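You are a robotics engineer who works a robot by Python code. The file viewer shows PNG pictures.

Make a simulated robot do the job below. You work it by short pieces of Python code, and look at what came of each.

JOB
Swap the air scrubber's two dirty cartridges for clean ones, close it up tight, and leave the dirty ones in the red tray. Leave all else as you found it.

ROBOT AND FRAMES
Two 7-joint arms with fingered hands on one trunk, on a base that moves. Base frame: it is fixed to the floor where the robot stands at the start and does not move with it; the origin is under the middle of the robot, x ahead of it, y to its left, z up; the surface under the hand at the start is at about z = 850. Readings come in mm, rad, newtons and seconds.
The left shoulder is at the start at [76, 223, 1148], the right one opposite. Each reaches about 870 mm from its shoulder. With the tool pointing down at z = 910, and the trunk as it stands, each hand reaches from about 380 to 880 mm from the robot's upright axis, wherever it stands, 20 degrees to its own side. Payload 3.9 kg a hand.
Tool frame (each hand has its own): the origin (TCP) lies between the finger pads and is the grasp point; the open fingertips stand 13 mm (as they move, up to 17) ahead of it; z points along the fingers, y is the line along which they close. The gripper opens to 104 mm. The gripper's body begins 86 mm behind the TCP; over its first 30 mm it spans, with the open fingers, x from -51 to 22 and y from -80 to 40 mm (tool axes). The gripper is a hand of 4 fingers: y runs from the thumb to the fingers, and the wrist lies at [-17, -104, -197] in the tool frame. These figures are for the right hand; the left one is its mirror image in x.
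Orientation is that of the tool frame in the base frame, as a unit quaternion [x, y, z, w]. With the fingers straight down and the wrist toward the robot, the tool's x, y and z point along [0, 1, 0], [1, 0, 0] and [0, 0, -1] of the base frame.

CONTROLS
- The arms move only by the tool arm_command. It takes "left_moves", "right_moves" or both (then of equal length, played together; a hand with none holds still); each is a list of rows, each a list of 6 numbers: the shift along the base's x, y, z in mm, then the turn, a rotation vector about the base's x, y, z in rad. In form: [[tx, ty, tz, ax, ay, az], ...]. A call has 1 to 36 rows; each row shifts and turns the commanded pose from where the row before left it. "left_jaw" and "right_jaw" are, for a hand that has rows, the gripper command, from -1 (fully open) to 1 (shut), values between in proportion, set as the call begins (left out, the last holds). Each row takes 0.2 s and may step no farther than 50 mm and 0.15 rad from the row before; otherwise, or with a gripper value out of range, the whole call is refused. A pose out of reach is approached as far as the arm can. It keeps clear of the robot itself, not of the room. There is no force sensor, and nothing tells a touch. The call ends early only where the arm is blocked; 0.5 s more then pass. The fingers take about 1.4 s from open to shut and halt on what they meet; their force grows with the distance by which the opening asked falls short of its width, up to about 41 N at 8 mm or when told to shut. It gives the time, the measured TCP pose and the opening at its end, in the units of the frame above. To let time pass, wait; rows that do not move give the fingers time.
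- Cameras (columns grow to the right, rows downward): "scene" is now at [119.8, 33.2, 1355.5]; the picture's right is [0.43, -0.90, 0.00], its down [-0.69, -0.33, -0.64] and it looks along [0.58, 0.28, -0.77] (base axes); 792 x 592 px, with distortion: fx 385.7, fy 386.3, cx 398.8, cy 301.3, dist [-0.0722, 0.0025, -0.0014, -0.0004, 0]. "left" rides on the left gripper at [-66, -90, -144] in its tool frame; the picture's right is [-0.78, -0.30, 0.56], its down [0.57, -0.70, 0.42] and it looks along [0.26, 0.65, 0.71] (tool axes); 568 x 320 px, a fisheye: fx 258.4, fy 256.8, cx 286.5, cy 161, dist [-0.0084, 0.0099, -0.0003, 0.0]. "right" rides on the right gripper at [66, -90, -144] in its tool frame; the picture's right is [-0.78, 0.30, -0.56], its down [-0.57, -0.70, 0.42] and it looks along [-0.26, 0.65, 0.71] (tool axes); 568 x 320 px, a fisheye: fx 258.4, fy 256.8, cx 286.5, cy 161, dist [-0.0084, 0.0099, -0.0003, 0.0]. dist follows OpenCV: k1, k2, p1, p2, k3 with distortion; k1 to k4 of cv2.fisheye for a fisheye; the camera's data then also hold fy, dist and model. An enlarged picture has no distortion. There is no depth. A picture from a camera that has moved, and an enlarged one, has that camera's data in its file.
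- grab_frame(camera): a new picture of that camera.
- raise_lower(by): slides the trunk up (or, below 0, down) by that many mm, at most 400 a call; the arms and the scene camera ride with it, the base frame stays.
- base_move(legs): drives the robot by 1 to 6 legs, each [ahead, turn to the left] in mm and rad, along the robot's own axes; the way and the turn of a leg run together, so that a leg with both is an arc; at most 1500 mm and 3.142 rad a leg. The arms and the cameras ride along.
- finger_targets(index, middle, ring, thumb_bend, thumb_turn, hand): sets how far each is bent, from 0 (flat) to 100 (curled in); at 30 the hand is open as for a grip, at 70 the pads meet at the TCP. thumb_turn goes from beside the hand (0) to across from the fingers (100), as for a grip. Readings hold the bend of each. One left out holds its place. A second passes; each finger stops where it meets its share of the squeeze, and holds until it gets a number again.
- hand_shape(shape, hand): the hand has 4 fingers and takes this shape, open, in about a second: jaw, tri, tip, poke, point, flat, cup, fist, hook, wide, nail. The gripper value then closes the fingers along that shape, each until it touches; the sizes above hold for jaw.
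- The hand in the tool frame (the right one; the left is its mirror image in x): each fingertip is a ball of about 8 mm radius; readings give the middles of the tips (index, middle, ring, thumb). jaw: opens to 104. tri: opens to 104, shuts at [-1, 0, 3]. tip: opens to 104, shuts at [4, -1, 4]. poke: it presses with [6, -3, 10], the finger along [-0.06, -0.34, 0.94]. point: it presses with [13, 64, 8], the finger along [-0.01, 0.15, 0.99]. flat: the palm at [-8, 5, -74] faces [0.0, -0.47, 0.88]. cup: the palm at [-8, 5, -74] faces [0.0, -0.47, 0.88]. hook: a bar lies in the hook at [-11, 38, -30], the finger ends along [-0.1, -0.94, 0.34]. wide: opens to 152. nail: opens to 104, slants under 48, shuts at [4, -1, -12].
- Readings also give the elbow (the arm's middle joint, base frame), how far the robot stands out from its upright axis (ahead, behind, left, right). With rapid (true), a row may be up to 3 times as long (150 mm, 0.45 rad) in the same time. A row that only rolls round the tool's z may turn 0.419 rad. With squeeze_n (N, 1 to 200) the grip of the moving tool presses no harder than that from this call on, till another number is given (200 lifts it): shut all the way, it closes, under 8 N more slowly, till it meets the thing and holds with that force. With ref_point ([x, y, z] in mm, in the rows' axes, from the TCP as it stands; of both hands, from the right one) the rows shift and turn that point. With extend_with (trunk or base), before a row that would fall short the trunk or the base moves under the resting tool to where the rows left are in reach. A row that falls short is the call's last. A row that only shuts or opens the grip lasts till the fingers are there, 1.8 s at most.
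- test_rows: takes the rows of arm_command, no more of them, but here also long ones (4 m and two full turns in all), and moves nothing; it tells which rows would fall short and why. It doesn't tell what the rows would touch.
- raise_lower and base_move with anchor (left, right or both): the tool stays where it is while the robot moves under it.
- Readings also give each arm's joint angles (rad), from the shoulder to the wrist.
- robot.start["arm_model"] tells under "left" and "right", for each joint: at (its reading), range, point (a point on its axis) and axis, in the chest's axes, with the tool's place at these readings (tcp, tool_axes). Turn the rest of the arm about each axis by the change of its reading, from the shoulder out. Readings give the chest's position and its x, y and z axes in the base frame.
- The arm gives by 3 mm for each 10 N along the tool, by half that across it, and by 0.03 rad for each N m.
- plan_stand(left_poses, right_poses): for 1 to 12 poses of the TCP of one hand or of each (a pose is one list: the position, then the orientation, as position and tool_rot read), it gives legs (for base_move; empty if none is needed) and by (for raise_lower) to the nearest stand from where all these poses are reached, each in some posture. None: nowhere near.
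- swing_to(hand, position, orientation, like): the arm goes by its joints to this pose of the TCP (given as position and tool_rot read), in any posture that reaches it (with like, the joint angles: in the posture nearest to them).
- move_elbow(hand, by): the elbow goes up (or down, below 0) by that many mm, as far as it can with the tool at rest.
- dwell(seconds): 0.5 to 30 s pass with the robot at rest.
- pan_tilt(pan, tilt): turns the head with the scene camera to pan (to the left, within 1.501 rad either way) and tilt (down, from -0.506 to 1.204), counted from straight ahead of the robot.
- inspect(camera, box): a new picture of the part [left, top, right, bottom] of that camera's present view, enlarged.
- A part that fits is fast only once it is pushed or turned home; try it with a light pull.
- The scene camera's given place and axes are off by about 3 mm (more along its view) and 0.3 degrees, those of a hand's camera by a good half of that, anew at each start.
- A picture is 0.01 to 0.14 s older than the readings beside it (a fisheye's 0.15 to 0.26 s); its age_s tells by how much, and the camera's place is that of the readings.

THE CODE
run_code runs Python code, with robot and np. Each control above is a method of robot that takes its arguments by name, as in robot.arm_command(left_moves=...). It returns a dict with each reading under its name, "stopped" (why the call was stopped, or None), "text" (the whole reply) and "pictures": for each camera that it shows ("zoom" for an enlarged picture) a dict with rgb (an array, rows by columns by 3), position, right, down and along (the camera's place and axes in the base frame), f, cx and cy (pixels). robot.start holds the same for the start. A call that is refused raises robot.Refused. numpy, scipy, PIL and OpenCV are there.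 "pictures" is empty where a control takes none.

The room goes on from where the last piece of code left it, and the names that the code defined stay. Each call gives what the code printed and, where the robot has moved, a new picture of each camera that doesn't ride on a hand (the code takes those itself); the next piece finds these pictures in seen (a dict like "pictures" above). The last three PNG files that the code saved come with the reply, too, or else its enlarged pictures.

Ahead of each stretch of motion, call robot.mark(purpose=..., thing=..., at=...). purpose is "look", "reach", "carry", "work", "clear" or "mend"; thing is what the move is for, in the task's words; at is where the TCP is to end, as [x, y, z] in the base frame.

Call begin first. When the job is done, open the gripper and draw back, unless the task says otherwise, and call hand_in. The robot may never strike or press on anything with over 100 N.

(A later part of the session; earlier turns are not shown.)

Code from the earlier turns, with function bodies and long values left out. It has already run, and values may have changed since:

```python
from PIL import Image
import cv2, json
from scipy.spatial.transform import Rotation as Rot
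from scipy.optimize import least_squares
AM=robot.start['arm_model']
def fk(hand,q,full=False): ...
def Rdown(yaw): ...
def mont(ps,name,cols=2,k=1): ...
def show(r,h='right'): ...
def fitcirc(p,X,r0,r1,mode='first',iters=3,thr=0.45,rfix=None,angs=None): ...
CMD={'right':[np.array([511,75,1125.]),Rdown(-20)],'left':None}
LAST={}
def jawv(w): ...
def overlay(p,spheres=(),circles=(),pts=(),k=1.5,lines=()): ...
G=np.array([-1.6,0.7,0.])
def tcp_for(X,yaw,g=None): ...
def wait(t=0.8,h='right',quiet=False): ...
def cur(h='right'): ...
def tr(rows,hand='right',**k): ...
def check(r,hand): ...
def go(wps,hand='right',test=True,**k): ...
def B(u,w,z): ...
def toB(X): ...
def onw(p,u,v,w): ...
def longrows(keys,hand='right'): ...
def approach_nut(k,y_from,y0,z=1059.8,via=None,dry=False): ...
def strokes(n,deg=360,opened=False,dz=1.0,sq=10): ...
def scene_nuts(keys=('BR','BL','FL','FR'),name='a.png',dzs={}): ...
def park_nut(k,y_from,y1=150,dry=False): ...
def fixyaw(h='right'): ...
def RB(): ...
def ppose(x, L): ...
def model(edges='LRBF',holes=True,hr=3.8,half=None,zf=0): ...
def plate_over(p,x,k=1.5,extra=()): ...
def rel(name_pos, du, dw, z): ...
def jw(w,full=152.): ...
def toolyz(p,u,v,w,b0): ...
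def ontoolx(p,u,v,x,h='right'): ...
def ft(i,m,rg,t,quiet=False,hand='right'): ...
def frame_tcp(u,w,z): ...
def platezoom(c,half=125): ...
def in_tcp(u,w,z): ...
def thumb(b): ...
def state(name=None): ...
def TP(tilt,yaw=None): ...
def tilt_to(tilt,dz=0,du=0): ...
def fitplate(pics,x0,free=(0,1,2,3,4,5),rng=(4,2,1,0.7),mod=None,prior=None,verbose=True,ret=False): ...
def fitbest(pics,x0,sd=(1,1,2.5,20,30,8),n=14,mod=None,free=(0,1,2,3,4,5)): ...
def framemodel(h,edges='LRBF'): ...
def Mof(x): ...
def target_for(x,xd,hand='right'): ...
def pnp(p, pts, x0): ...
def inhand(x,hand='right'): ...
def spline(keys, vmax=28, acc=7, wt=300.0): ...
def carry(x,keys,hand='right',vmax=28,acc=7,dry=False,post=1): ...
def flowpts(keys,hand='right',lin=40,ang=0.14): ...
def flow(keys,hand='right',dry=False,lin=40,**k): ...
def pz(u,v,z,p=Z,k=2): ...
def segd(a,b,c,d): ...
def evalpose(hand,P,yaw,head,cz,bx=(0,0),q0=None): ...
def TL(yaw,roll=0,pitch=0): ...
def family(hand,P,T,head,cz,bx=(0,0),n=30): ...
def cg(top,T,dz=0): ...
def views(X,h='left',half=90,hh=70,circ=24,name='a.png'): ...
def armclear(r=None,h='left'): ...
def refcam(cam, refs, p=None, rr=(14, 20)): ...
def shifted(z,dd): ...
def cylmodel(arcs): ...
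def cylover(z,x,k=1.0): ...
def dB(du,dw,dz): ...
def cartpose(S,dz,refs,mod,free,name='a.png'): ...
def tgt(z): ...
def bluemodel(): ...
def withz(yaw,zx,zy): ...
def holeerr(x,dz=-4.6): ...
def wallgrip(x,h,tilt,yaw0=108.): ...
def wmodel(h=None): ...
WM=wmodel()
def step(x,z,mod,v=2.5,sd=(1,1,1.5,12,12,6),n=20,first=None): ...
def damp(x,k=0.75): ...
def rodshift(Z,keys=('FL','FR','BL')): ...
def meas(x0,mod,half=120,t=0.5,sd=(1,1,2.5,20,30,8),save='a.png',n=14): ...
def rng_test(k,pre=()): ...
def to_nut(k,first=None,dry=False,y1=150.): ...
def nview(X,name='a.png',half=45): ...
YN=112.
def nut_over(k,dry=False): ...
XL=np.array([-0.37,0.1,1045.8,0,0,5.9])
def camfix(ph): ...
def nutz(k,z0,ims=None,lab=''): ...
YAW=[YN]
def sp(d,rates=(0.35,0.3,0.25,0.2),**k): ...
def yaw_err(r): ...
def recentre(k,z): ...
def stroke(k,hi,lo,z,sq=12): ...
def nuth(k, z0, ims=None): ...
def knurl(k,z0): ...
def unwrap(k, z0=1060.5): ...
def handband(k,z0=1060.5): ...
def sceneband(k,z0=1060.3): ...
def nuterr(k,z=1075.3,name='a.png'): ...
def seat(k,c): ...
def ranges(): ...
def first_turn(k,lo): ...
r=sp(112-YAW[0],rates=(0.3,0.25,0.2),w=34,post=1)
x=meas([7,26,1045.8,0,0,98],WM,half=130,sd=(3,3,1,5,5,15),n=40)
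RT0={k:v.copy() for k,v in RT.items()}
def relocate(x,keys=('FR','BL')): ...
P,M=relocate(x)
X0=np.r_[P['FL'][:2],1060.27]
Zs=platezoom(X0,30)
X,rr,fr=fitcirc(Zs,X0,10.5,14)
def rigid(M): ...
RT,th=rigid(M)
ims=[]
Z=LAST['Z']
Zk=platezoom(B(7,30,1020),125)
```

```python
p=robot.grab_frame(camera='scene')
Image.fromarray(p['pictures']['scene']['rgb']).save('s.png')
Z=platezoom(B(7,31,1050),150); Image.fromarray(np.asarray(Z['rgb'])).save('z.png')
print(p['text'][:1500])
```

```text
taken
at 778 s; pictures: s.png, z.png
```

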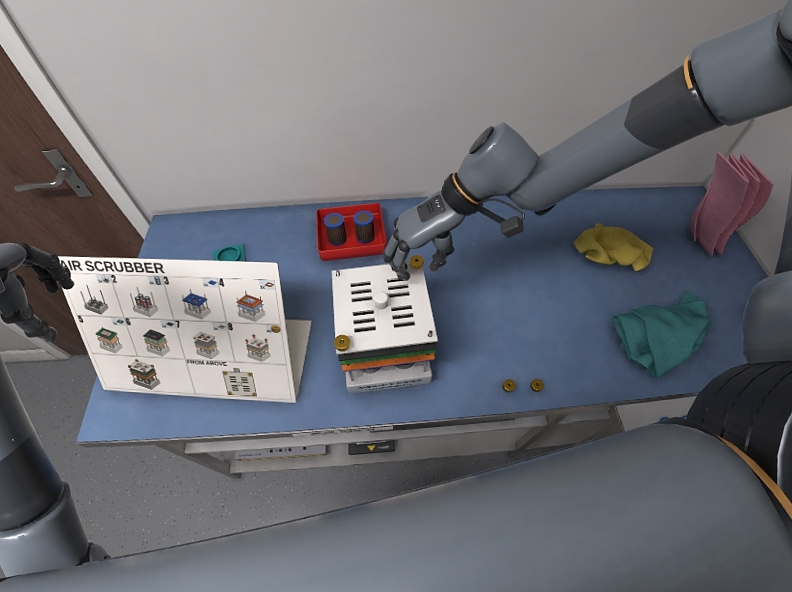

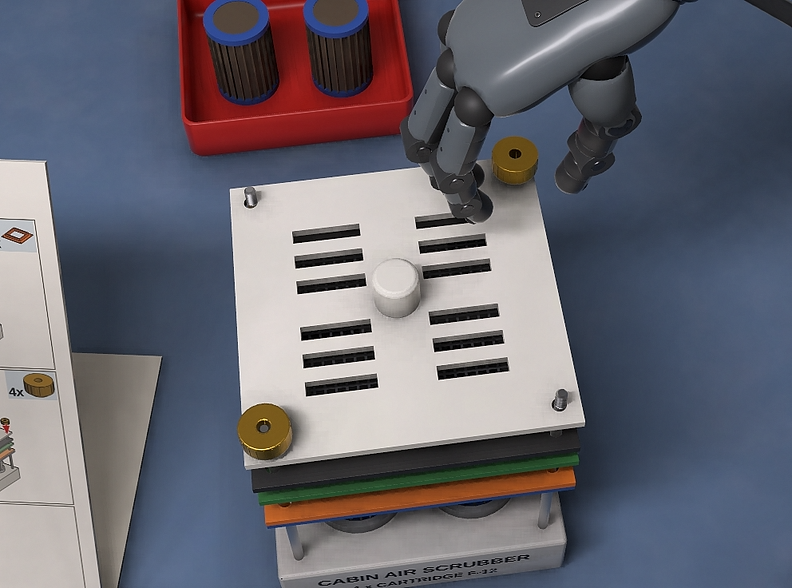

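```python
p=robot.inspect(camera='scene',box=[60,250,310,410]); Image.fromarray(p['pictures']['zoom']['rgb']).save('s.png')
p=robot.inspect(camera='scene',box=[180,315,300,405]); Image.fromarray(p['pictures']['zoom']['rgb']).save('z.png')
```

```text
at 778 s; pictures: s.png, z.png
```

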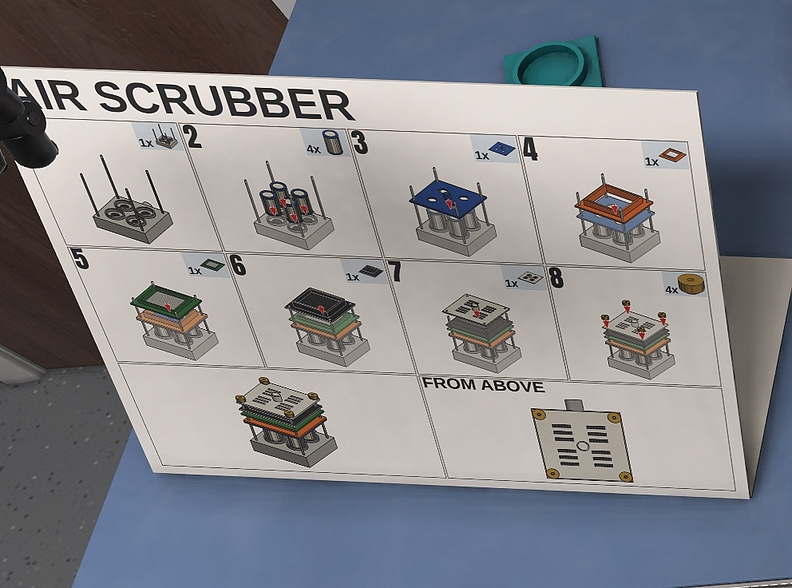

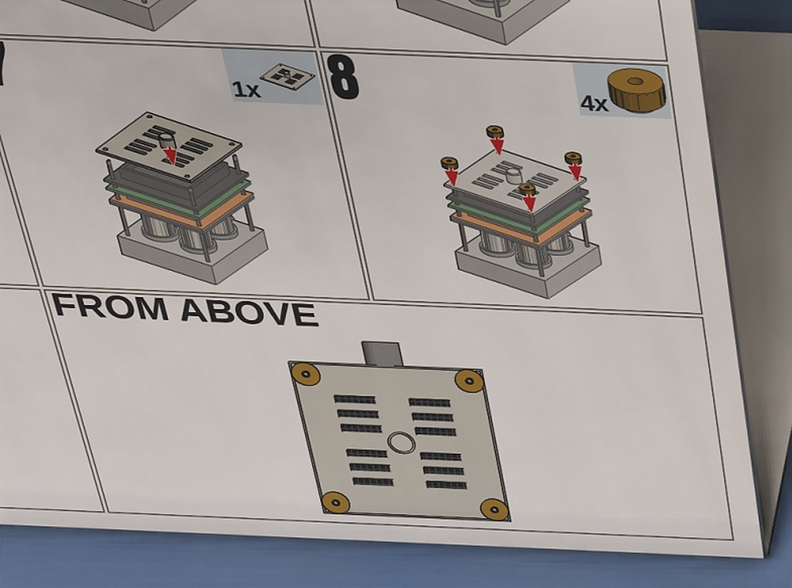

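```python
g=robot.test_rows(right_moves=[[0,0,0,0,0,0.1]]*5); print(g['text']); print(list(g.keys()))
r=LAST['r']; A=np.array(r['chest axes']).T; o=np.array(r['chest position']); print(o,A.round(3))
q=np.array(r['right_joint angles']); print(q, r['right_elbow'])
```

```text
every row is in reach
right fingertips at the last pose, as now bent (base frame): [[486.0, 84.0, 1087.0], [498.0, 100.0, 1087.0], [535.0, 93.0, 1145.0], [531.0, 59.0, 1088.0]]
['stopped', 'text', 'every row is in reach', 'right fingertips at the last pose, as now bent (base frame)', 'pictures']
[   0.9   -0.4 1409.7] [[ 0.91 -0.41 -0.  ]
 [ 0.41  0.91  0.  ]
 [ 0.    0.    1.  ]]
[ 1.87  1.09 -2.53  1.83  0.13  0.5   1.08] [436.6, -229.1, 1532.3]
at 778 s; pictures: scene
```

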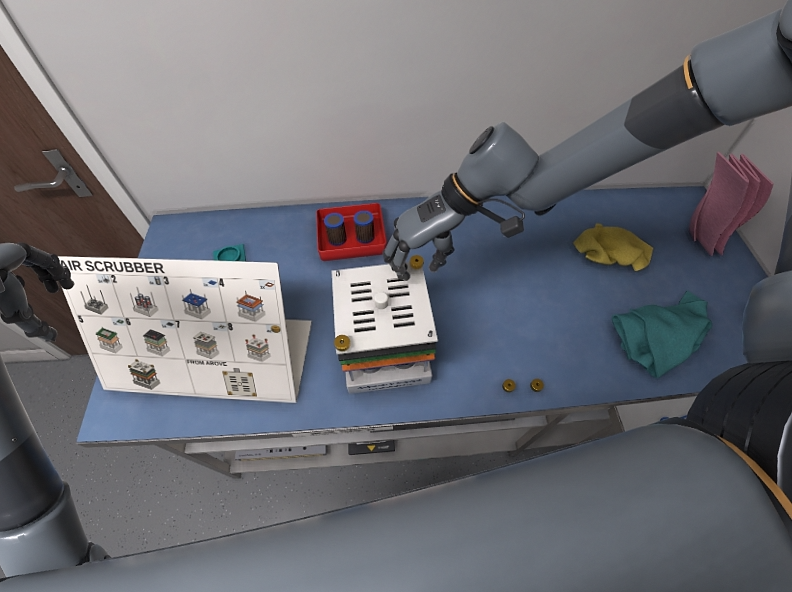

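```python
rg=np.array(AM['right']['range'])
def ike(P,T,ez,q0):
    Pc=A.T@(P-o); Tc=A.T@T
    def f(q):
        p,t,pts,_=fk('right',q,True)
        return np.r_[p-Pc,Rot.from_matrix(Tc@t.T).as_rotvec()*300,(pts[3][2]+o[2]-ez)*0.3]
    so=least_squares(f,q0); return so.x,np.linalg.norm(so.fun)
def table(k,ez,q0,yaws):
    out={}
    for seq in (np.arange(112,yaws[1],20),np.arange(112,yaws[0],-20)):
        q=q0.copy()
        for y in seq:
            q,e=ike(tcp_for(np.r_[RT[k][:2],1061.],y),Rdown(y),ez,q); out[y]=(q.copy(),e)
    for y in sorted(out):
        q,e=out[y]; m=np.minimum(q-rg[:,0],rg[:,1]-q)
        print(k,ez,y,q.round(2),'e %.1f'%e,'marg %.2f j%d'%(m.min(),m.argmin()+1))
    return out
qq=q.copy()
for ez in (1500,1450,1400,1350,1300,1250,1200):
    qq,e=ike(tcp_for(np.r_[RT['BR'][:2],1061.],112),Rdown(112),ez,qq); print(ez,qq.round(2),round(e,2))
    if ez==1300: q13=qq.copy()
_=table('BR',1300,q13,(-80,290))
```

```text
1500 [ 1.75  0.99 -2.48  1.62  0.17  0.57  1.06] 0.0
1450 [ 1.47  1.11 -2.07  1.53 -0.36  0.65  1.43] 0.0
1400 [ 1.18  1.14 -1.65  1.47 -0.75  0.78  1.66] 0.0
1350 [ 0.92  1.09 -1.24  1.42 -1.05  0.94  1.8 ] 0.0
1300 [ 0.71  0.97 -0.88  1.39 -1.31  1.11  1.87] 0.0
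1250 [ 0.55  0.8  -0.56  1.38 -1.58  1.3   1.89] 0.0
1200 [ 0.44  0.56 -0.23  1.38 -1.89  1.53  1.86] 0.0
BR 1300 -68 [ 0.98  0.61 -1.    1.41 -2.42  2.06  5.53] e 0.0 marg -2.53 j7
BR 1300 -48 [ 0.94  0.7  -1.01  1.59 -2.52  1.95  5.27] e 0.0 marg -2.27 j7
BR 1300 -28 [ 0.88  0.79 -0.99  1.76 -2.6   1.8   5.  ] e 0.0 marg -2.00 j7
BR 1300 -8 [ 0.79  0.9  -0.94  1.88 -2.63  1.59  4.71] e 0.0 marg -1.70 j7
BR 1300 12 [ 0.69  0.99 -0.86  1.93 -2.59  1.34  4.37] e 0.0 marg -1.37 j7
BR 1300 32 [ 0.59  1.05 -0.77  1.92 -2.44  1.08  3.96] e 0.0 marg -0.96 j7
BR 1300 52 [ 0.54  1.08 -0.73  1.83 -2.15  0.88  3.43] e 0.0 marg -0.43 j7
BR 1300 72 [ 0.55  1.08 -0.76  1.69 -1.78  0.82  2.82] e 0.0 marg 0.18 j7
BR 1300 92 [ 0.62  1.04 -0.82  1.55 -1.48  0.92  2.28] e 0.0 marg 0.72 j7
BR 1300 112 [ 0.71  0.97 -0.88  1.39 -1.31  1.11  1.87] e 0.0 marg 0.90 j6
BR 1300 132 [ 0.8   0.88 -0.93  1.23 -1.27  1.34  1.54] e 0.0 marg 0.67 j6
BR 1300 152 [ 0.89  0.77 -0.95  1.06 -1.32  1.57  1.24] e 0.0 marg 0.43 j6
BR 1300 172 [ 0.95  0.65 -0.93  0.92 -1.46  1.78  0.94] e 0.0 marg 0.22 j6
BR 1300 192 [ 1.    0.55 -0.89  0.83 -1.67  1.95  0.63] e 0.0 marg 0.05 j6
BR 1300 212 [ 1.02  0.49 -0.86  0.83 -1.88  2.07  0.33] e 0.0 marg -0.06 j6
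BR 1300 232 [ 1.03  0.47 -0.88  0.91 -2.05  2.13  0.04] e 0.0 marg -0.12 j6
BR 1300 252 [ 1.03  0.49 -0.93  1.05 -2.19  2.14 -0.23] e 0.0 marg -0.14 j6
BR 1300 272 [ 1.01  0.54 -0.98  1.22 -2.31  2.12 -0.49] e 0.0 marg -0.11 j6
at 778 s; pictures: none, as the robot has not moved
```

```python
qn=q13+np.array([0,0,0,0,np.pi,0,-np.pi]); qn[5]*=-1
TB={}
for k in ('BR','BL','FR'):
    for ez in (1350,):
        q1,e=ike(tcp_for(np.r_[RT[k][:2],1061.],112),Rdown(112),ez,qn); TB[k,ez]=table(k,ez,q1,(-80,260))
def swingsim(q0,q1,n=11):
    for s in np.linspace(0,1,n):
        p,t,pts,_=fk('right',q0+(q1-q0)*s,True); P=A@p+o; T=A@t
        print('%.1f'%s,toB(P).round(0),'tilt %.0f'%np.degrees(np.arccos(-T[2,2])),'wrist',toB(A@pts[5]+o).round(0),'elbow',toB(A@pts[3]+o).round(0))
qt,e=ike(tcp_for(np.r_[RT['BR'][:2],1140.],190),Rdown(190),1380,TB['BR',1350][192][0]); print(qt,e)
qs,e=ike(cur()+[0,0,50],Rdown(112),1560,q); print(qs,e)
swingsim(qs,qt)
```

```text
BR 1350 -68 [ 1.18  0.71 -1.46  1.73  1.14 -1.92  2.89] e 0.0 marg 0.09 j6
BR 1350 -48 [ 1.15  0.79 -1.49  1.87  0.93 -1.84  2.63] e 0.0 marg 0.17 j6
BR 1350 -28 [ 1.1   0.88 -1.51  1.99  0.71 -1.7   2.35] e 0.0 marg 0.31 j6
BR 1350 -8 [ 1.03  0.99 -1.5   2.08  0.53 -1.51  2.06] e 0.0 marg 0.44 j4
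BR 1350 12 [ 0.94  1.1  -1.45  2.12  0.42 -1.26  1.74] e 0.0 marg 0.39 j4
BR 1350 32 [ 0.84  1.18 -1.36  2.13  0.43 -0.99  1.38] e 0.0 marg 0.38 j4
BR 1350 52 [ 0.77  1.23 -1.25  2.11  0.61 -0.76  0.91] e 0.0 marg 0.40 j4
BR 1350 72 [ 0.75  1.23 -1.15  2.06  1.03 -0.67  0.28] e 0.0 marg 0.45 j4
BR 1350 92 [ 0.79  1.19 -1.08  1.95  1.5  -0.75 -0.39] e 0.0 marg 0.56 j4
BR 1350 112 [ 0.87  1.11 -1.07  1.79  1.81 -0.95 -0.9 ] e 0.0 marg 0.73 j4
BR 1350 132 [ 0.97  1.01 -1.1   1.61  1.96 -1.18 -1.28] e 0.0 marg 0.83 j6
BR 1350 152 [ 1.05  0.9  -1.14  1.45  2.01 -1.41 -1.59] e 0.0 marg 0.60 j6
BR 1350 172 [ 1.12  0.78 -1.18  1.33  1.98 -1.61 -1.87] e 0.0 marg 0.40 j6
BR 1350 192 [ 1.16  0.69 -1.22  1.26  1.91 -1.77 -2.14] e 0.0 marg 0.24 j6
BR 1350 212 [ 1.19  0.63 -1.27  1.25  1.8  -1.88 -2.4 ] e 0.0 marg 0.13 j6
BR 1350 232 [ 1.21  0.6  -1.32  1.32  1.67 -1.94 -2.65] e 0.0 marg 0.06 j6
BR 1350 252 [ 1.21  0.61 -1.37  1.43  1.52 -1.97 -2.89] e 0.0 marg 0.04 j6
BL 1350 -68 [ 1.34  0.25 -1.51  1.28  1.26 -1.92  2.93] e 0.0 marg 0.08 j7
BL 1350 -48 [ 1.32  0.34 -1.55  1.48  1.08 -1.85  2.7 ] e 0.0 marg 0.15 j6
BL 1350 -28 [ 1.29  0.44 -1.58  1.65  0.89 -1.75  2.45] e 0.0 marg 0.26 j6
BL 1350 -8 [ 1.25  0.55 -1.6   1.79  0.71 -1.59  2.19] e 0.0 marg 0.41 j6
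BL 1350 12 [ 1.21  0.67 -1.61  1.88  0.57 -1.39  1.91] e 0.0 marg 0.62 j6
BL 1350 32 [ 1.16  0.78 -1.59  1.93  0.5  -1.14  1.6 ] e 0.0 marg 0.58 j4
BL 1350 52 [ 1.12  0.85 -1.54  1.93  0.55 -0.89  1.22] e 0.0 marg 0.58 j4
BL 1350 72 [ 1.09  0.89 -1.47  1.91  0.8  -0.7   0.7 ] e 0.0 marg 0.61 j4
BL 1350 92 [ 1.09  0.87 -1.37  1.83  1.26 -0.67  0.02] e 0.0 marg 0.69 j4
BL 1350 112 [ 1.12  0.81 -1.3   1.67  1.68 -0.82 -0.61] e 0.0 marg 0.84 j4
BL 1350 132 [ 1.16  0.7  -1.26  1.47  1.92 -1.05 -1.09] e 0.0 marg 0.94 j5
BL 1350 152 [ 1.22  0.56 -1.25  1.25  2.01 -1.3  -1.46] e 0.0 marg 0.70 j6
BL 1350 172 [ 1.27  0.41 -1.25  1.03  2.   -1.55 -1.78] e 0.0 marg 0.46 j6
BL 1350 192 [ 1.31  0.25 -1.25  0.83  1.91 -1.75 -2.11] e 0.0 marg 0.26 j6
BL 1350 212 [ 1.35  0.11 -1.28  0.69  1.79 -1.89 -2.43] e 0.0 marg 0.12 j6
BL 1350 232 [ 1.37  0.07 -1.34  0.7   1.68 -1.95 -2.71] e 0.0 marg 0.06 j6
BL 1350 252 [ 1.36  0.1  -1.41  0.87  1.57 -1.96 -2.93] e 0.0 marg 0.04 j6
FR 1350 -68 [ 1.14  0.82 -1.54  2.22  1.23 -1.99  3.31] e 0.0 marg -0.30 j7
FR 1350 -48 [ 1.12  0.86 -1.62  2.32  0.97 -1.97  3.02] e 0.0 marg -0.02 j7
FR 1350 -28 [ 1.09  0.94 -1.69  2.41  0.67 -1.89  2.7 ] e 0.0 marg 0.10 j4
FR 1350 -8 [ 1.01  1.05 -1.73  2.47  0.38 -1.73  2.36] e 0.0 marg 0.04 j4
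FR 1350 12 [ 0.87  1.19 -1.67  2.51  0.15 -1.49  1.99] e 0.0 marg 0.01 j4
FR 1350 32 [ 0.66  1.32 -1.49  2.52  0.07 -1.18  1.6 ] e 0.0 marg -0.00 j4
FR 1350 52 [ 0.44  1.39 -1.23  2.5   0.19 -0.89  1.15] e 0.0 marg 0.01 j4
FR 1350 72 [ 0.33  1.4  -1.02  2.48  0.55 -0.71  0.58] e 0.0 marg 0.03 j4
FR 1350 92 [ 0.36  1.38 -0.91  2.44  1.07 -0.7  -0.07] e 0.0 marg 0.08 j4
FR 1350 112 [ 0.49  1.34 -0.9   2.34  1.5  -0.83 -0.61] e 0.0 marg 0.17 j4
FR 1350 132 [ 0.64  1.27 -0.96  2.22  1.76 -1.02 -1.02] e 0.0 marg 0.29 j4
FR 1350 152 [ 0.79  1.18 -1.05  2.11  1.88 -1.22 -1.32] e 0.0 marg 0.41 j4
FR 1350 172 [ 0.91  1.09 -1.14  2.02  1.92 -1.41 -1.58] e 0.0 marg 0.49 j4
FR 1350 192 [ 0.99  0.99 -1.21  1.97  1.91 -1.58 -1.81] e 0.0 marg 0.43 j6
FR 1350 212 [ 1.05  0.91 -1.27  1.95  1.85 -1.72 -2.03] e 0.0 marg 0.29 j6
FR 1350 232 [ 1.1   0.85 -1.33  1.97  1.75 -1.83 -2.25] e 0.0 marg 0.18 j6
FR 1350 252 [ 1.13  0.81 -1.4   2.03  1.62 -1.92 -2.48] e 0.0 marg 0.09 j6
[ 1.23  0.78 -1.13  1.37  2.   -1.86 -2.01] 8.104147858877472e-12
[ 2.01  1.14 -2.57  1.86  0.04  0.57  1.23] 8.367702198019672e-12
code198:9: RuntimeWarning: invalid value encountered in arccos
  print('%.1f'%s,toB(P).round(0),'tilt %.0f'%np.degrees(np.arccos(-T[2,2])),'wrist',toB(A@pts[5]+o).round(0),'elbow',toB(A@pts[3]+o).round(0))
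0.0 [  73.   71. 1141.] tilt nan wrist [ 173.  105. 1337.] elbow [ 361.  -85. 1560.]
0.1 [  30.  151. 1156.] tilt 19 wrist [ 146.  124. 1345.] elbow [ 353.  -73. 1546.]
0.2 [  10.  222. 1177.] tilt 34 wrist [ 122.  140. 1352.] elbow [ 345.  -62. 1531.]
0.3 [  13.  275. 1193.] tilt 45 wrist [ 102.  154. 1358.] elbow [ 337.  -53. 1515.]
0.4 [  31.  307. 1197.] tilt 52 wrist [  85.  167. 1362.] elbow [ 330.  -46. 1498.]
0.5 [  55.  315. 1189.] tilt 54 wrist [  72.  178. 1364.] elbow [ 324.  -40. 1479.]
0.6 [  76.  300. 1171.] tilt 53 wrist [  64.  188. 1363.] elbow [ 319.  -35. 1461.]
0.7 [  88.  266. 1150.] tilt 47 wrist [  58.  197. 1360.] elbow [ 315.  -32. 1441.]
0.8 [  90.  219. 1134.] tilt 36 wrist [  56.  204. 1354.] elbow [ 311.  -31. 1421.]
0.9 [  83.  165. 1129.] tilt 21 wrist [  57.  211. 1346.] elbow [ 308.  -31. 1401.]
1.0 [  73.  111. 1140.] tilt nan wrist [  61.  216. 1337.] elbow [ 306.  -33. 1380.]
at 778 s; pictures: none, as the robot has not moved
```

```python
q1,e=ike(tcp_for(np.r_[RT['BR'][:2],1061.],112),Rdown(112),1450,q); _=table('BR',1450,q1,(90,440))
S=seen['scene']
def px2w(S,u,v,z):
    K=np.array([[385.7,0,398.8],[0,386.3,301.3],[0,0,1]]); d=cv2.undistortPoints(np.array([[[u,v]]],float),K,np.array([-0.0722,0.0025,-0.0014,-0.0004,0]))[0,0]
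    ray=np.array(S['along'])+d[0]*np.array(S['right'])+d[1]*np.array(S['down']); p=np.array(S['position']); return p+ray*(z-p[2])/ray[2]
for uv in ((300,206),(600,190),(700,186)): print(toB(px2w(S,*uv,850)))
d=tcp_for(np.r_[RT['BR'][:2],1085.],112)-cur(); print(d)
ref=[float(x) for x in CMD['right'][1]@G]
print(tr([list(d)+[0,0,0]]+[[0,0,0,0,0,np.radians(10)]]*35,ref_point=ref)[1][:600])
```

```text
BR 1450 92 [ 1.43  1.2  -2.02  1.66 -0.54  0.4   1.83] e 0.0 marg 0.55 j3
BR 1450 112 [ 1.47  1.11 -2.07  1.53 -0.36  0.65  1.43] e 0.0 marg 0.49 j3
BR 1450 132 [ 1.52  0.98 -2.15  1.37 -0.29  0.91  1.14] e 0.0 marg 0.42 j3
BR 1450 152 [ 1.57  0.84 -2.24  1.21 -0.26  1.14  0.87] e 0.0 marg 0.32 j3
BR 1450 172 [ 1.62  0.68 -2.35  1.07 -0.25  1.32  0.61] e 0.0 marg 0.21 j3
BR 1450 192 [ 1.66  0.55 -2.45  0.98 -0.29  1.45  0.35] e 0.0 marg 0.12 j3
BR 1450 212 [ 1.68  0.47 -2.45  0.94 -0.44  1.52  0.12] e 0.0 marg 0.11 j3
BR 1450 232 [ 1.68  0.46 -2.34  0.95 -0.71  1.56 -0.06] e 0.0 marg 0.22 j3
BR 1450 252 [ 1.66  0.5  -2.18  1.04 -1.04  1.57 -0.21] e 0.0 marg 0.39 j3
BR 1450 272 [ 1.64  0.56 -2.03  1.18 -1.35  1.58 -0.36] e 0.0 marg 0.43 j6
BR 1450 292 [ 1.61  0.63 -1.92  1.35 -1.63  1.56 -0.52] e 0.0 marg 0.45 j6
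BR 1450 312 [ 1.57  0.72 -1.84  1.52 -1.87  1.51 -0.7 ] e 0.0 marg 0.50 j6
BR 1450 332 [ 1.54  0.83 -1.79  1.69 -2.07  1.42 -0.92] e 0.0 marg 0.59 j6
BR 1450 352 [ 1.5   0.95 -1.76  1.82 -2.24  1.27 -1.17] e 0.0 marg 0.62 j5
BR 1450 372 [ 1.45  1.08 -1.73  1.9  -2.34  1.05 -1.46] e 0.0 marg 0.53 j5
BR 1450 392 [ 1.4   1.18 -1.71  1.91 -2.31  0.78 -1.84] e 0.0 marg 0.55 j5
BR 1450 412 [ 1.38  1.24 -1.74  1.83 -2.03  0.48 -2.43] e 0.0 marg 0.57 j7
BR 1450 432 [ 1.4   1.25 -1.91  1.72 -1.2   0.28 -3.54] e 0.0 marg -0.54 j7
[-231.46  484.76  850.  ]
[643.27 539.17 850.  ]
[981.41 563.63 850.  ]
[36.89  8.33 -5.8 ]
every row is in reach
right fingertips at the last pose, as now bent (base frame): [[533.0, 106.0, 1081.0], [553.0, 111.0, 1082.0], [578.0, 83.0, 1140.0], [553.0, 58.0, 1082.0]]
at 778 s; pictures: scene
```

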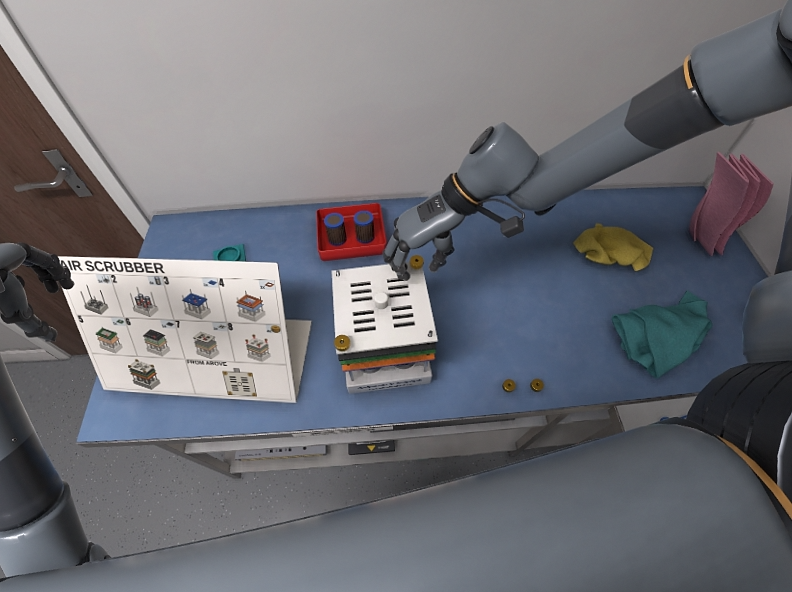

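```python
def helix(dyaw,xy=None,zs=None,rate=0.3,w=None,jaw=None,sq=None,pre=0,post=0,nxy=4,g=None,dry=False):
    """spin about the nut axis; zs(i,n) -> z of the axis point after row i (1..n); xy: where the axis is to be"""
    g=G if g is None else g
    P0,T0=CMD['right']; a=np.radians(dyaw); c=P0+T0@g; ref=[float(x) for x in T0@g]
    n=max(1,int(np.ceil(abs(a)/rate-1e-6))); rows=[[0.]*6]*pre; c0=c.copy(); nxy=min(nxy,n)
    for i in range(1,n+1):
        c1=c.copy()
        if xy is not None: c1[:2]=c0[:2]+(np.array(xy[:2])-c0[:2])*min(1,i/nxy)
        if zs is not None: c1[2]=zs(i,n)
        rows.append([float(x) for x in c1-c]+[0,0,float(a/n)]); c=c1
    rows+=[[0.]*6]*post
    bad,t=tr(rows,ref_point=ref)
    if dry: return bad,t
    if bad is not None: raise RuntimeError(t)
    kw=dict(right_moves=rows,ref_point=ref)
    if w is not None: kw['right_jaw']=jawv(w)
    if jaw is not None: kw['right_jaw']=jaw
    if sq is not None: kw['squeeze_n']=sq
    t0=LAST['r']['time_s']; r=robot.arm_command(**kw); LAST['r']=r
    T=Rot.from_euler('z',a).as_matrix()@T0; CMD['right']=[c-T@g,T]; YAW[0]+=dyaw
    print('yaw %.0f rows %d dt %.1f err'%(YAW[0],len(rows),r['time_s']-t0),(np.array(r['right_position'])-cur()).round(1),'yawerr %.1f'%yaw_err(r),'w',r['right_gripper_width'],'q',r['right_joint angles'],'elb',r['right_elbow'][2],'chest',r['chest position'][2])
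    if r['stopped']: raise RuntimeError(r['stopped'])
    check(r,'right'); return r
XL=np.array([6.8,30.55,1046.5,13.6,-10,108])
zt=nutz('BR',1064.2)
robot.mark(purpose='reach',thing='nut on the back right rod',at=[float(v) for v in tcp_for(np.r_[RT['BR'][:2],1063.],385)])
r=helix(138,xy=RT['BR'],zs=lambda i,n:1091-6*i/n,w=36)
r=helix(135,zs=lambda i,n:1085-5*i/n)
```

```text
BR top z 1064.20 lat 0.30 r 12.39 inl 0.71
Traceback (most recent call last):
  File "code200", line 27, in <module>
    r=helix(138,xy=RT['BR'],zs=lambda i,n:1091-6*i/n,w=36)
  File "code200", line 19, in helix
    t0=LAST['r']['time_s']; r=robot.arm_command(**kw); LAST['r']=r
                              ~~~~~~~~~~~~~~~~~^^^^^^
Refused: row 1 steps farther than a row can; nothing moved
at 778 s; pictures: scene, 1635_zoom.png
```

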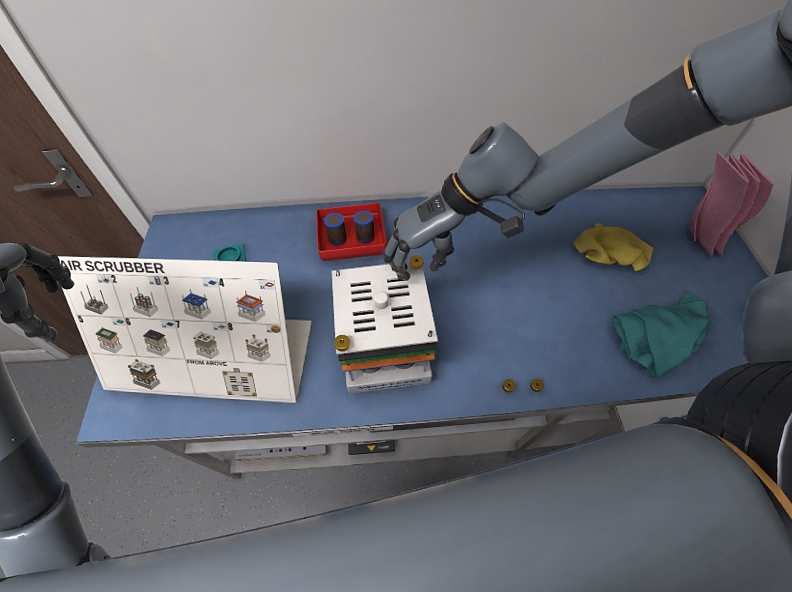

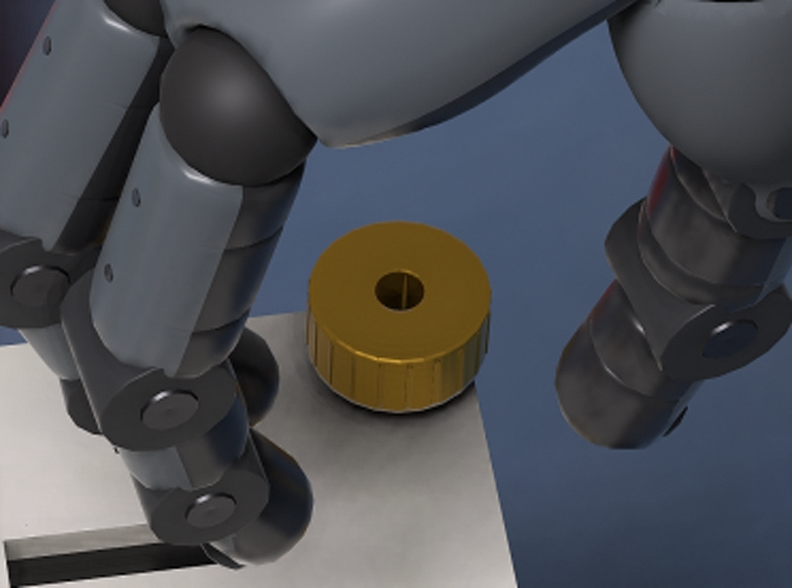

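```python
def helix(dyaw,lead=(),tail=(),rate=0.3,w=None,jaw=None,sq=None,pre=0,post=0,g=None,dry=False,slow=0.148):
    """spin about the nut axis; lead/tail: places (xyz) of the axis point for slow rows at the start/end"""
    g=G if g is None else g
    P0,T0=CMD['right']; a=np.radians(dyaw); c=P0+T0@g; ref=[float(x) for x in T0@g]; s=np.sign(a)
    ns=len(lead)+len(tail); sl=min(slow,abs(a)/max(ns,1)); rest=abs(a)-ns*sl; n=int(np.ceil(rest/rate-1e-6)); rows=[[0.]*6]*pre
    for p_ in lead: rows.append([float(x) for x in np.array(p_)-c]+[0,0,float(s*sl)]); c=np.array(p_,float)
    if n>0: rows+=[[0,0,0,0,0,float(s*rest/n)]]*n
    for p_ in tail: rows.append([float(x) for x in np.array(p_)-c]+[0,0,float(s*sl)]); c=np.array(p_,float)
    rows+=[[0.]*6]*post
    bad,t=tr(rows,ref_point=ref)
    if dry: return bad,t
    if bad is not None: raise RuntimeError(t)
    kw=dict(right_moves=rows,ref_point=ref)
    if w is not None: kw['right_jaw']=jawv(w)
    if jaw is not None: kw['right_jaw']=jaw
    if sq is not None: kw['squeeze_n']=sq
    t0=LAST['r']['time_s']; r=robot.arm_command(**kw); LAST['r']=r
    T=Rot.from_euler('z',a).as_matrix()@T0; CMD['right']=[c-T@g,T]; YAW[0]+=dyaw
    print('yaw %.0f rows %d dt %.1f err'%(YAW[0],len(rows),r['time_s']-t0),(np.array(r['right_position'])-cur()).round(1),'yawerr %.1f'%yaw_err(r),'w',r['right_gripper_width'],'q',r['right_joint angles'],'elb',r['right_elbow'][2],'chest',r['chest position'][2])
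    if r['stopped']: raise RuntimeError(r['stopped'])
    check(r,'right'); return r
def ax(k,z): return np.r_[RT[k][:2],z]
c0=cur()+CMD['right'][1]@G
r=helix(138,lead=[c0+(ax('BR',1086)-c0)*s for s in (0.3,0.7,1)],w=36)
r=helix(135,tail=[ax('BR',1080)])
```

```text
yaw 250 rows 10 dt 2.5 err [-0.4  1.   1. ] yawerr 0.3 w 36.5 q [1.707, 0.524, -2.182, 1.061, -1.0, 1.606, -0.201] elb 1465.6 chest 1411.3
yaw 385 rows 9 dt 2.2 err [0.2 0.6 1.6] yawerr 0.1 w 36.5 q [1.904, 0.979, -2.222, 1.925, -2.248, 0.686, -1.403] elb 1541.4 chest 1408.7
at 782 s; pictures: scene
```

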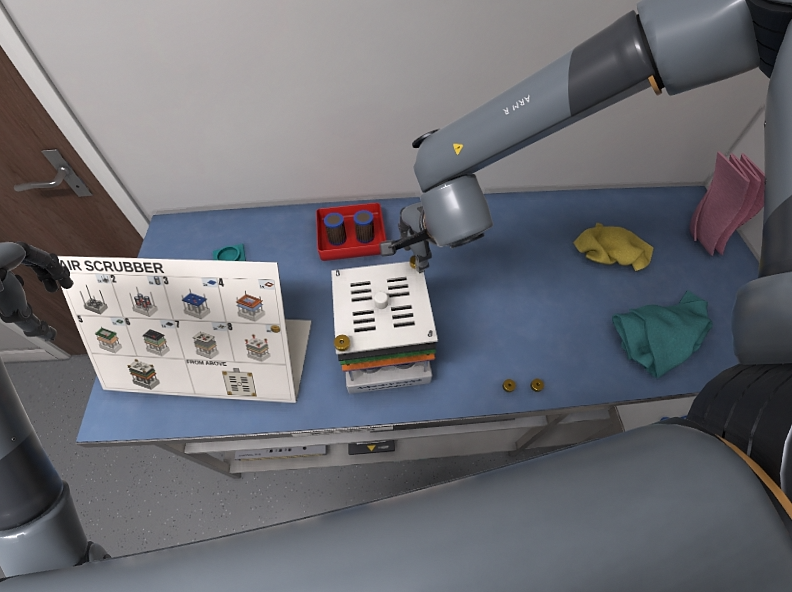

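```python
def where(keys=('FR','BL'),Z=None):
    out=[]
    for k in keys:
        Zr=platezoom(RT[k],45); X,rr,fr=fitcirc(Zr,RT[k],1.0,3.0,mode='max',rfix=2.0); X,rr,fr=fitcirc(Zr,X,1.2,2.7,mode='max'); out.append(toB(X)-toB(RT[k])); print(' rod',k,out[-1][:2].round(2),'r %.2f inl %.2f'%(rr,fr))
    return out
state()
r=go([(tcp_for(ax('BR',1069),YAW[0]),None)],lin=8,quiet=True) if False else None
r=flow([(tcp_for(ax('BR',1063.0),YAW[0]),None,7)],quiet=True)
r=go([],jaw=1,sq=12,post=1,quiet=True); show(r); state()
wait(0.5,quiet=True); where()
```

```text
[56.0, 56.0, 95.0, 56.0, 100.0] [[  55.4   133.3  1077.54]
 [  74.34  137.93 1077.69]
 [ 100.02  109.7  1135.85]
 [  76.05   83.23 1078.15]] tcp [  69.69  109.56 1081.6 ] cmd [  70.27  109.21 1080.  ]
cam tcp [  68.46  110.4  1078.45] cam in cmd frame [  69.71  -90.17 -141.7 ]
t 784.6 stop None pos [548.8, 86.5, 1063.3] yaw 24.81 zax [10.7 -9.2] w 20.2 tips [[8.3, 16.8, 4.6], [-11.8, 17.1, 2.7], [-30.3, -6.3, -53.9], [0.3, -18.3, 2.4]] q [1.854, 0.953, -2.208, 1.902, -2.297, 0.695, -1.363] elb [442.9, -187.2, 1526.6] chest [0.1, -0.7, 1409.0]
[64.0, 64.0, 95.0, 61.0, 100.0] [[  57.39  125.15 1058.69]
 [  76.92  129.78 1060.85]
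 [  99.41  110.46 1117.55]
 [  72.78   92.6  1060.79]] tcp [  69.08  110.51 1063.3 ] cmd [  70.27  109.22 1063.  ]
cam tcp [  68.01  109.88 1062.09] cam in cmd frame [  70.51  -90.46 -142.3 ]
 rod FR [-0.14 -0.04] r 2.34 inl 0.77
 rod BL [0.01 0.04] r 2.06 inl 0.82
at 785 s; pictures: scene, 1651_zoom.png, 1653_zoom.png
```

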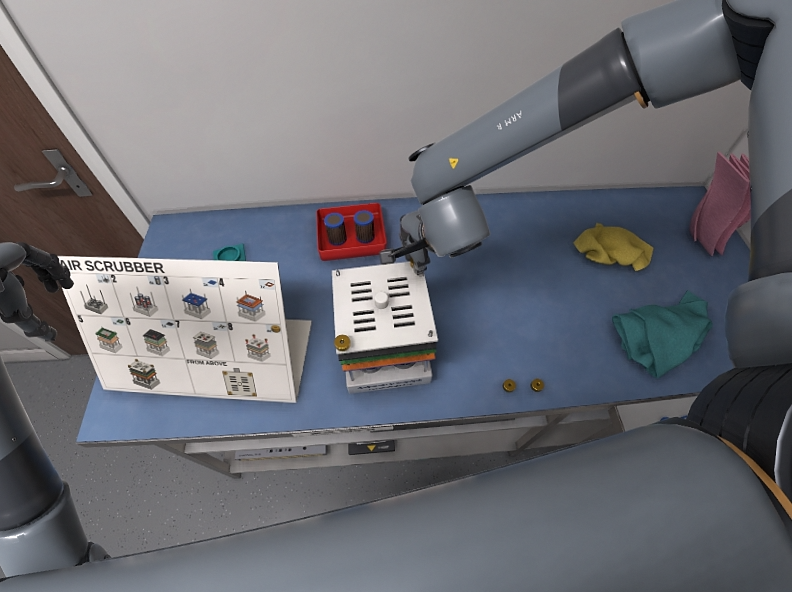

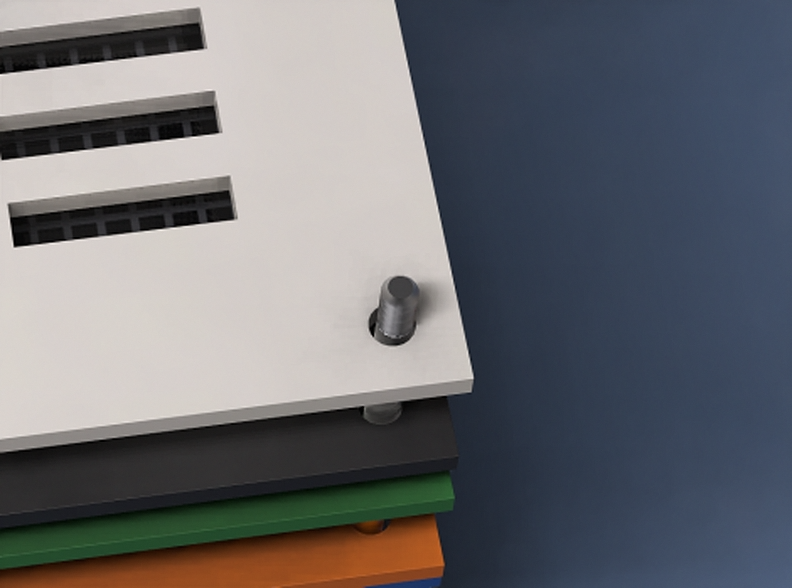

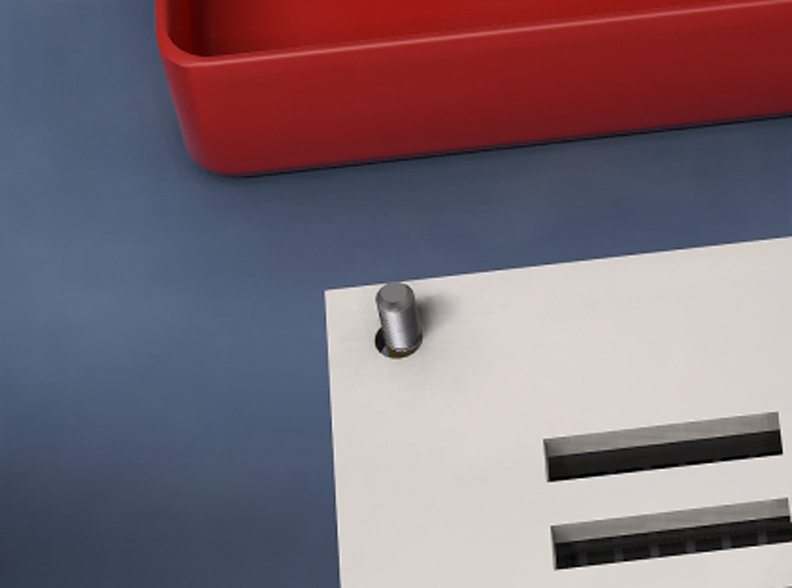

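```python
robot.mark(purpose='work',thing='back right nut, screwing on',at=[float(v) for v in tcp_for(ax('BR',1062.3),120)])
r=helix(120-YAW[0],lead=[ax('BR',1062.6)],tail=[ax('BR',1062.3)],rate=0.25,post=1); print(r['right_fingertips'])
wait(0.5,quiet=True); where(); ims=[]; nutz('BR',1063.5,ims); mont(ims,'a.png',1)
```

```text
yaw 120 rows 21 dt 4.4 err [-0.3  0.9 -0.1] yawerr 0.4 w 15.9 q [1.173, 1.103, -1.609, 1.405, -0.742, 0.901, 1.532] elb 1394.2 chest 1408.5
[[8.4, 15.6, 4.3], [-10.8, 14.9, 3.6], [-29.9, -5.0, -64.1], [-1.1, -17.8, 3.6]]
 rod FR [0.73 0.8 ] r 2.02 inl 0.91
 rod BL [-0.06  0.03] r 2.04 inl 0.76
 BR top z 1064.00 lat 0.10 r 12.09 inl 0.60
at 790 s; pictures: scene, a.png
```

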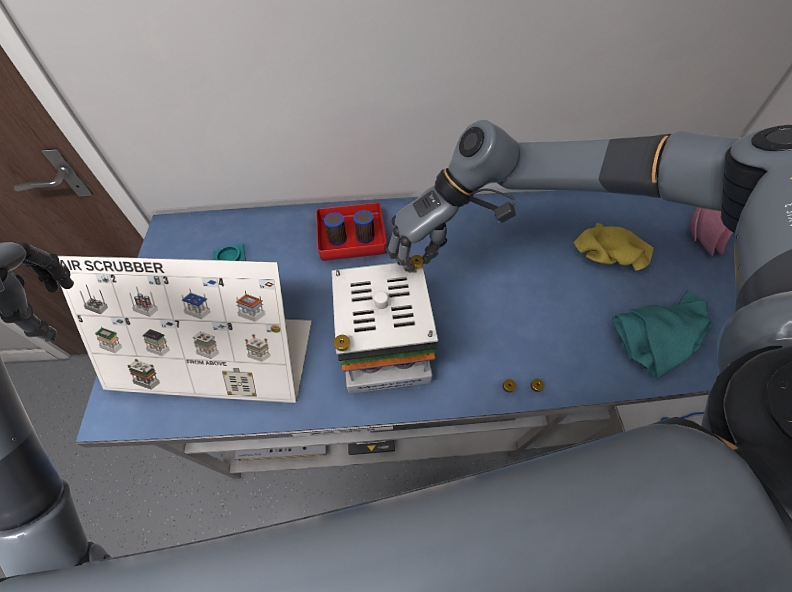

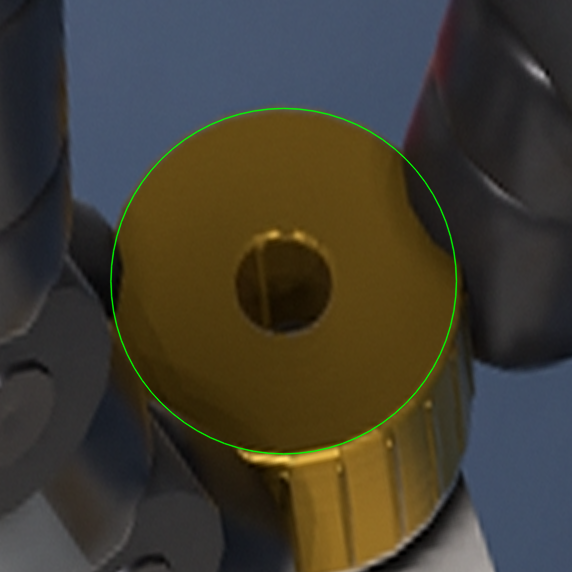

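```python
def rodxy(k):
    Zr=platezoom(RT[k],45); X,rr,fr=fitcirc(Zr,RT[k],1.0,3.0,mode='max',rfix=2.0); X,rr,fr=fitcirc(Zr,X,1.2,2.7,mode='max'); return X,rr,fr
def nutxy(k,z=1060.2):
    X0=ax(k,z); Zs=platezoom(X0,30); X,rr,fr=fitcirc(Zs,X0,10.5,14); X,rr,fr=fitcirc(Zs,X,10.5,14); return X,rr,fr
def track(rods=(),nuts=(),lim=4):
    global RT
    M={}
    for k in rods:
        X,rr,fr=rodxy(k); print(' rod',k,(toB(X)-toB(RT[k]))[:2].round(2),'r %.2f inl %.2f'%(rr,fr),end=';')
        if fr>0.55 and 1.6<rr<2.5: M[k]=X
    for k in nuts:
        X,rr,fr=nutxy(k); print(' nut',k,(toB(X)-toB(RT[k]))[:2].round(2),'r %.2f inl %.2f'%(rr,fr),end=';')
        if fr>0.55 and 12<rr<12.9: M[k]=X
    print()
    if len(M)<2: raise RuntimeError('lost')
    N,th=rigid(M); d=max(np.linalg.norm(N[k]-RT[k]) for k in RT); RT=N
    if d>lim: raise RuntimeError('moved %.1f'%d)
def stroke2(k,hi,lo,top,sq=12,dz=-1.0,rate=0.25):
    z=top+dz; c=cur()+CMD['right'][1]@G
    go([],w=36,quiet=True)
    helix(hi-YAW[0],lead=[np.r_[c[:2],c[2]+8],ax(k,top+15)],tail=[ax(k,top+8),ax(k,z+2),ax(k,z)],rate=0.35)
    r=go([],jaw=1,sq=sq,post=1,quiet=True); w0=r['right_gripper_width']; tp=np.array(r['right_fingertips'])
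    print(' grip',w0,tp[[0,1,3],1])
    if not(14<w0<23) or abs(tp[0,1]-tp[1,1])>5: raise RuntimeError('odd grip')
    d=(hi-lo)/360.
    r=helix(lo-hi,lead=[ax(k,z-d/2)],tail=[ax(k,z-d)],rate=rate,post=1); print(' after',np.array(r['right_fingertips'])[[0,1,3],1])
    wait(0.5,quiet=True); return r
track(('FR','BL'),('FL',)); z1=nutz('BR',1063.5)
r=stroke2('BR',390,115,1063.4); track(('FR','BL'),('FL',)); ims=[]; nutz('BR',1062.7,ims); mont(ims,'a.png',1)
```

```text
rod FR [0.73 0.8 ] r 2.02 inl 0.90; rod BL [-0.06  0.03] r 2.03 inl 0.80; nut FL [0.7  0.08] r 12.14 inl 0.77;
rot deg 6.19 res [[0.01, 0.08], [-0.02, -0.05], [0.0, -0.04]] centre [   7.66   31.51 1057.3 ]
 BR top z 1063.03 lat 0.00 r 12.11 inl 0.63
yaw 390 rows 17 dt 3.8 err [-0.5  0.1  0.3] yawerr 0.2 w 35.2 q [1.817, 1.004, -2.176, 1.904, -2.32, 0.644, -1.477] elb 1525.2 chest 1407.8
 grip 16.5 [ 15.   17.  -16.6]
yaw 115 rows 22 dt 4.9 err [ 0.3 -0.1 -0. ] yawerr 0.2 w 14.7 q [1.089, 1.112, -1.503, 1.421, -0.836, 0.869, 1.644] elb 1380.1 chest 1411.0
 after [ 15.   14.3 -17.7]
 rod FR [ 0.1  -0.09] r 2.01 inl 0.91; rod BL [0.02 0.05] r 1.99 inl 0.78; nut FL [ 0.04 -0.03] r 12.14 inl 0.77;
rot deg 6.18 res [[0.03, 0.06], [-0.05, -0.07], [0.02, 0.0]] centre [   7.72   31.48 1057.3 ]
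 BR top z 1062.22 lat 0.05 r 12.11 inl 0.68
at 802 s; pictures: scene, a.png
```

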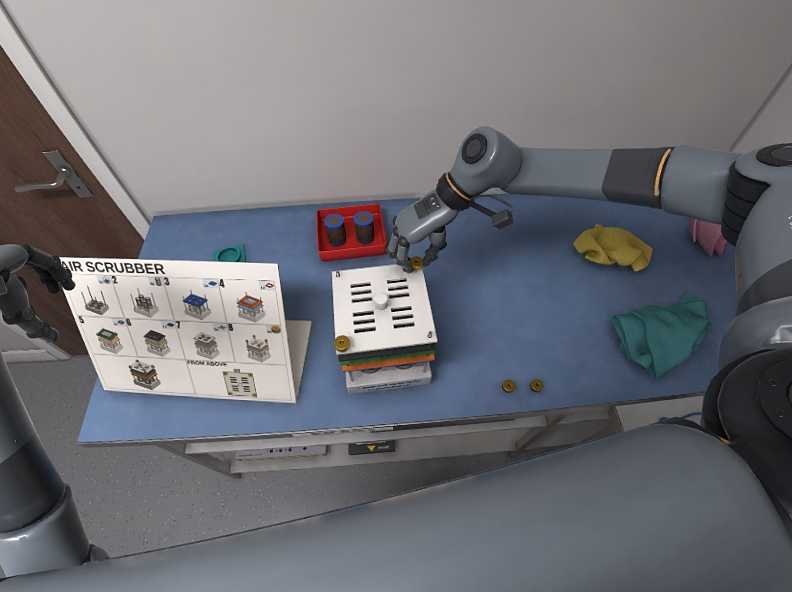

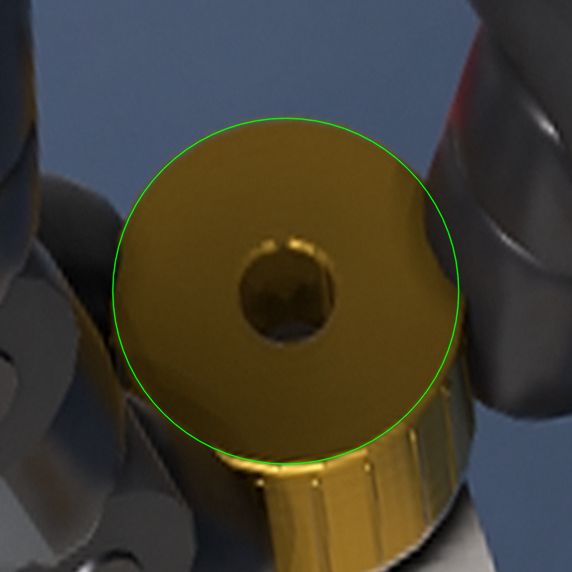

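```python
ims=[]
r=stroke2('BR',390,115,1062.5); track(('FR','BL'),('FL',)); nutz('BR',1061.5,ims)
r=stroke2('BR',390,115,1061.7,sq=14); track(('FR','BL'),('FL',)); nutz('BR',1060.8,ims); mont(ims,'a.png',2)
```

```text
yaw 390 rows 17 dt 4.0 err [0.2 0.2 0.9] yawerr 0.1 w 35.2 q [1.759, 1.031, -2.121, 1.901, -2.328, 0.665, -1.515] elb 1513.1 chest 1411.3
 grip 15.4 [ 13.4  15.  -18.5]
yaw 115 rows 22 dt 4.8 err [ 0.1 -0.1 -0. ] yawerr 0.1 w 13.6 q [1.044, 1.108, -1.431, 1.419, -0.89, 0.894, 1.674] elb 1372.0 chest 1409.1
 after [ 13.   14.8 -15.4]
 rod FR [0.09 0.08] r 2.04 inl 0.91; rod BL [-0.06  0.09] r 1.99 inl 0.80; nut FL [0.01 0.11] r 12.14 inl 0.79;
rot deg 6.20 res [[0.03, 0.07], [-0.0, -0.05], [-0.02, -0.02]] centre [   7.72   31.58 1057.3 ]
 BR top z 1061.56 lat 0.14 r 12.08 inl 0.51
yaw 390 rows 17 dt 3.8 err [0.5 0.4 0. ] yawerr 0.2 w 35.7 q [1.714, 1.059, -2.063, 1.901, -2.318, 0.689, -1.574] elb 1501.5 chest 1409.3
 grip 18.7 [ 15.   16.3 -19.3]
yaw 115 rows 22 dt 4.9 err [-5.7 -2.2  0.9] yawerr 0.1 w 13.4 q [0.981, 1.094, -1.34, 1.414, -0.958, 0.932, 1.707] elb 1360.2 chest 1411.3
 after [  7.7  16.3 -14.8]
 rod FR [-0.01 -0.01] r 2.03 inl 0.89; rod BL [-0.09 -0.01] r 2.00 inl 0.81; nut FL [-0.06  0.06] r 12.14 inl 0.81;
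rot deg 6.20 res [[0.02, 0.05], [0.03, -0.03], [-0.05, -0.02]] centre [   7.67   31.59 1057.3 ]
 BR top z 1061.04 lat 0.03 r 12.15 inl 0.59
at 827 s; pictures: scene, a.png
```

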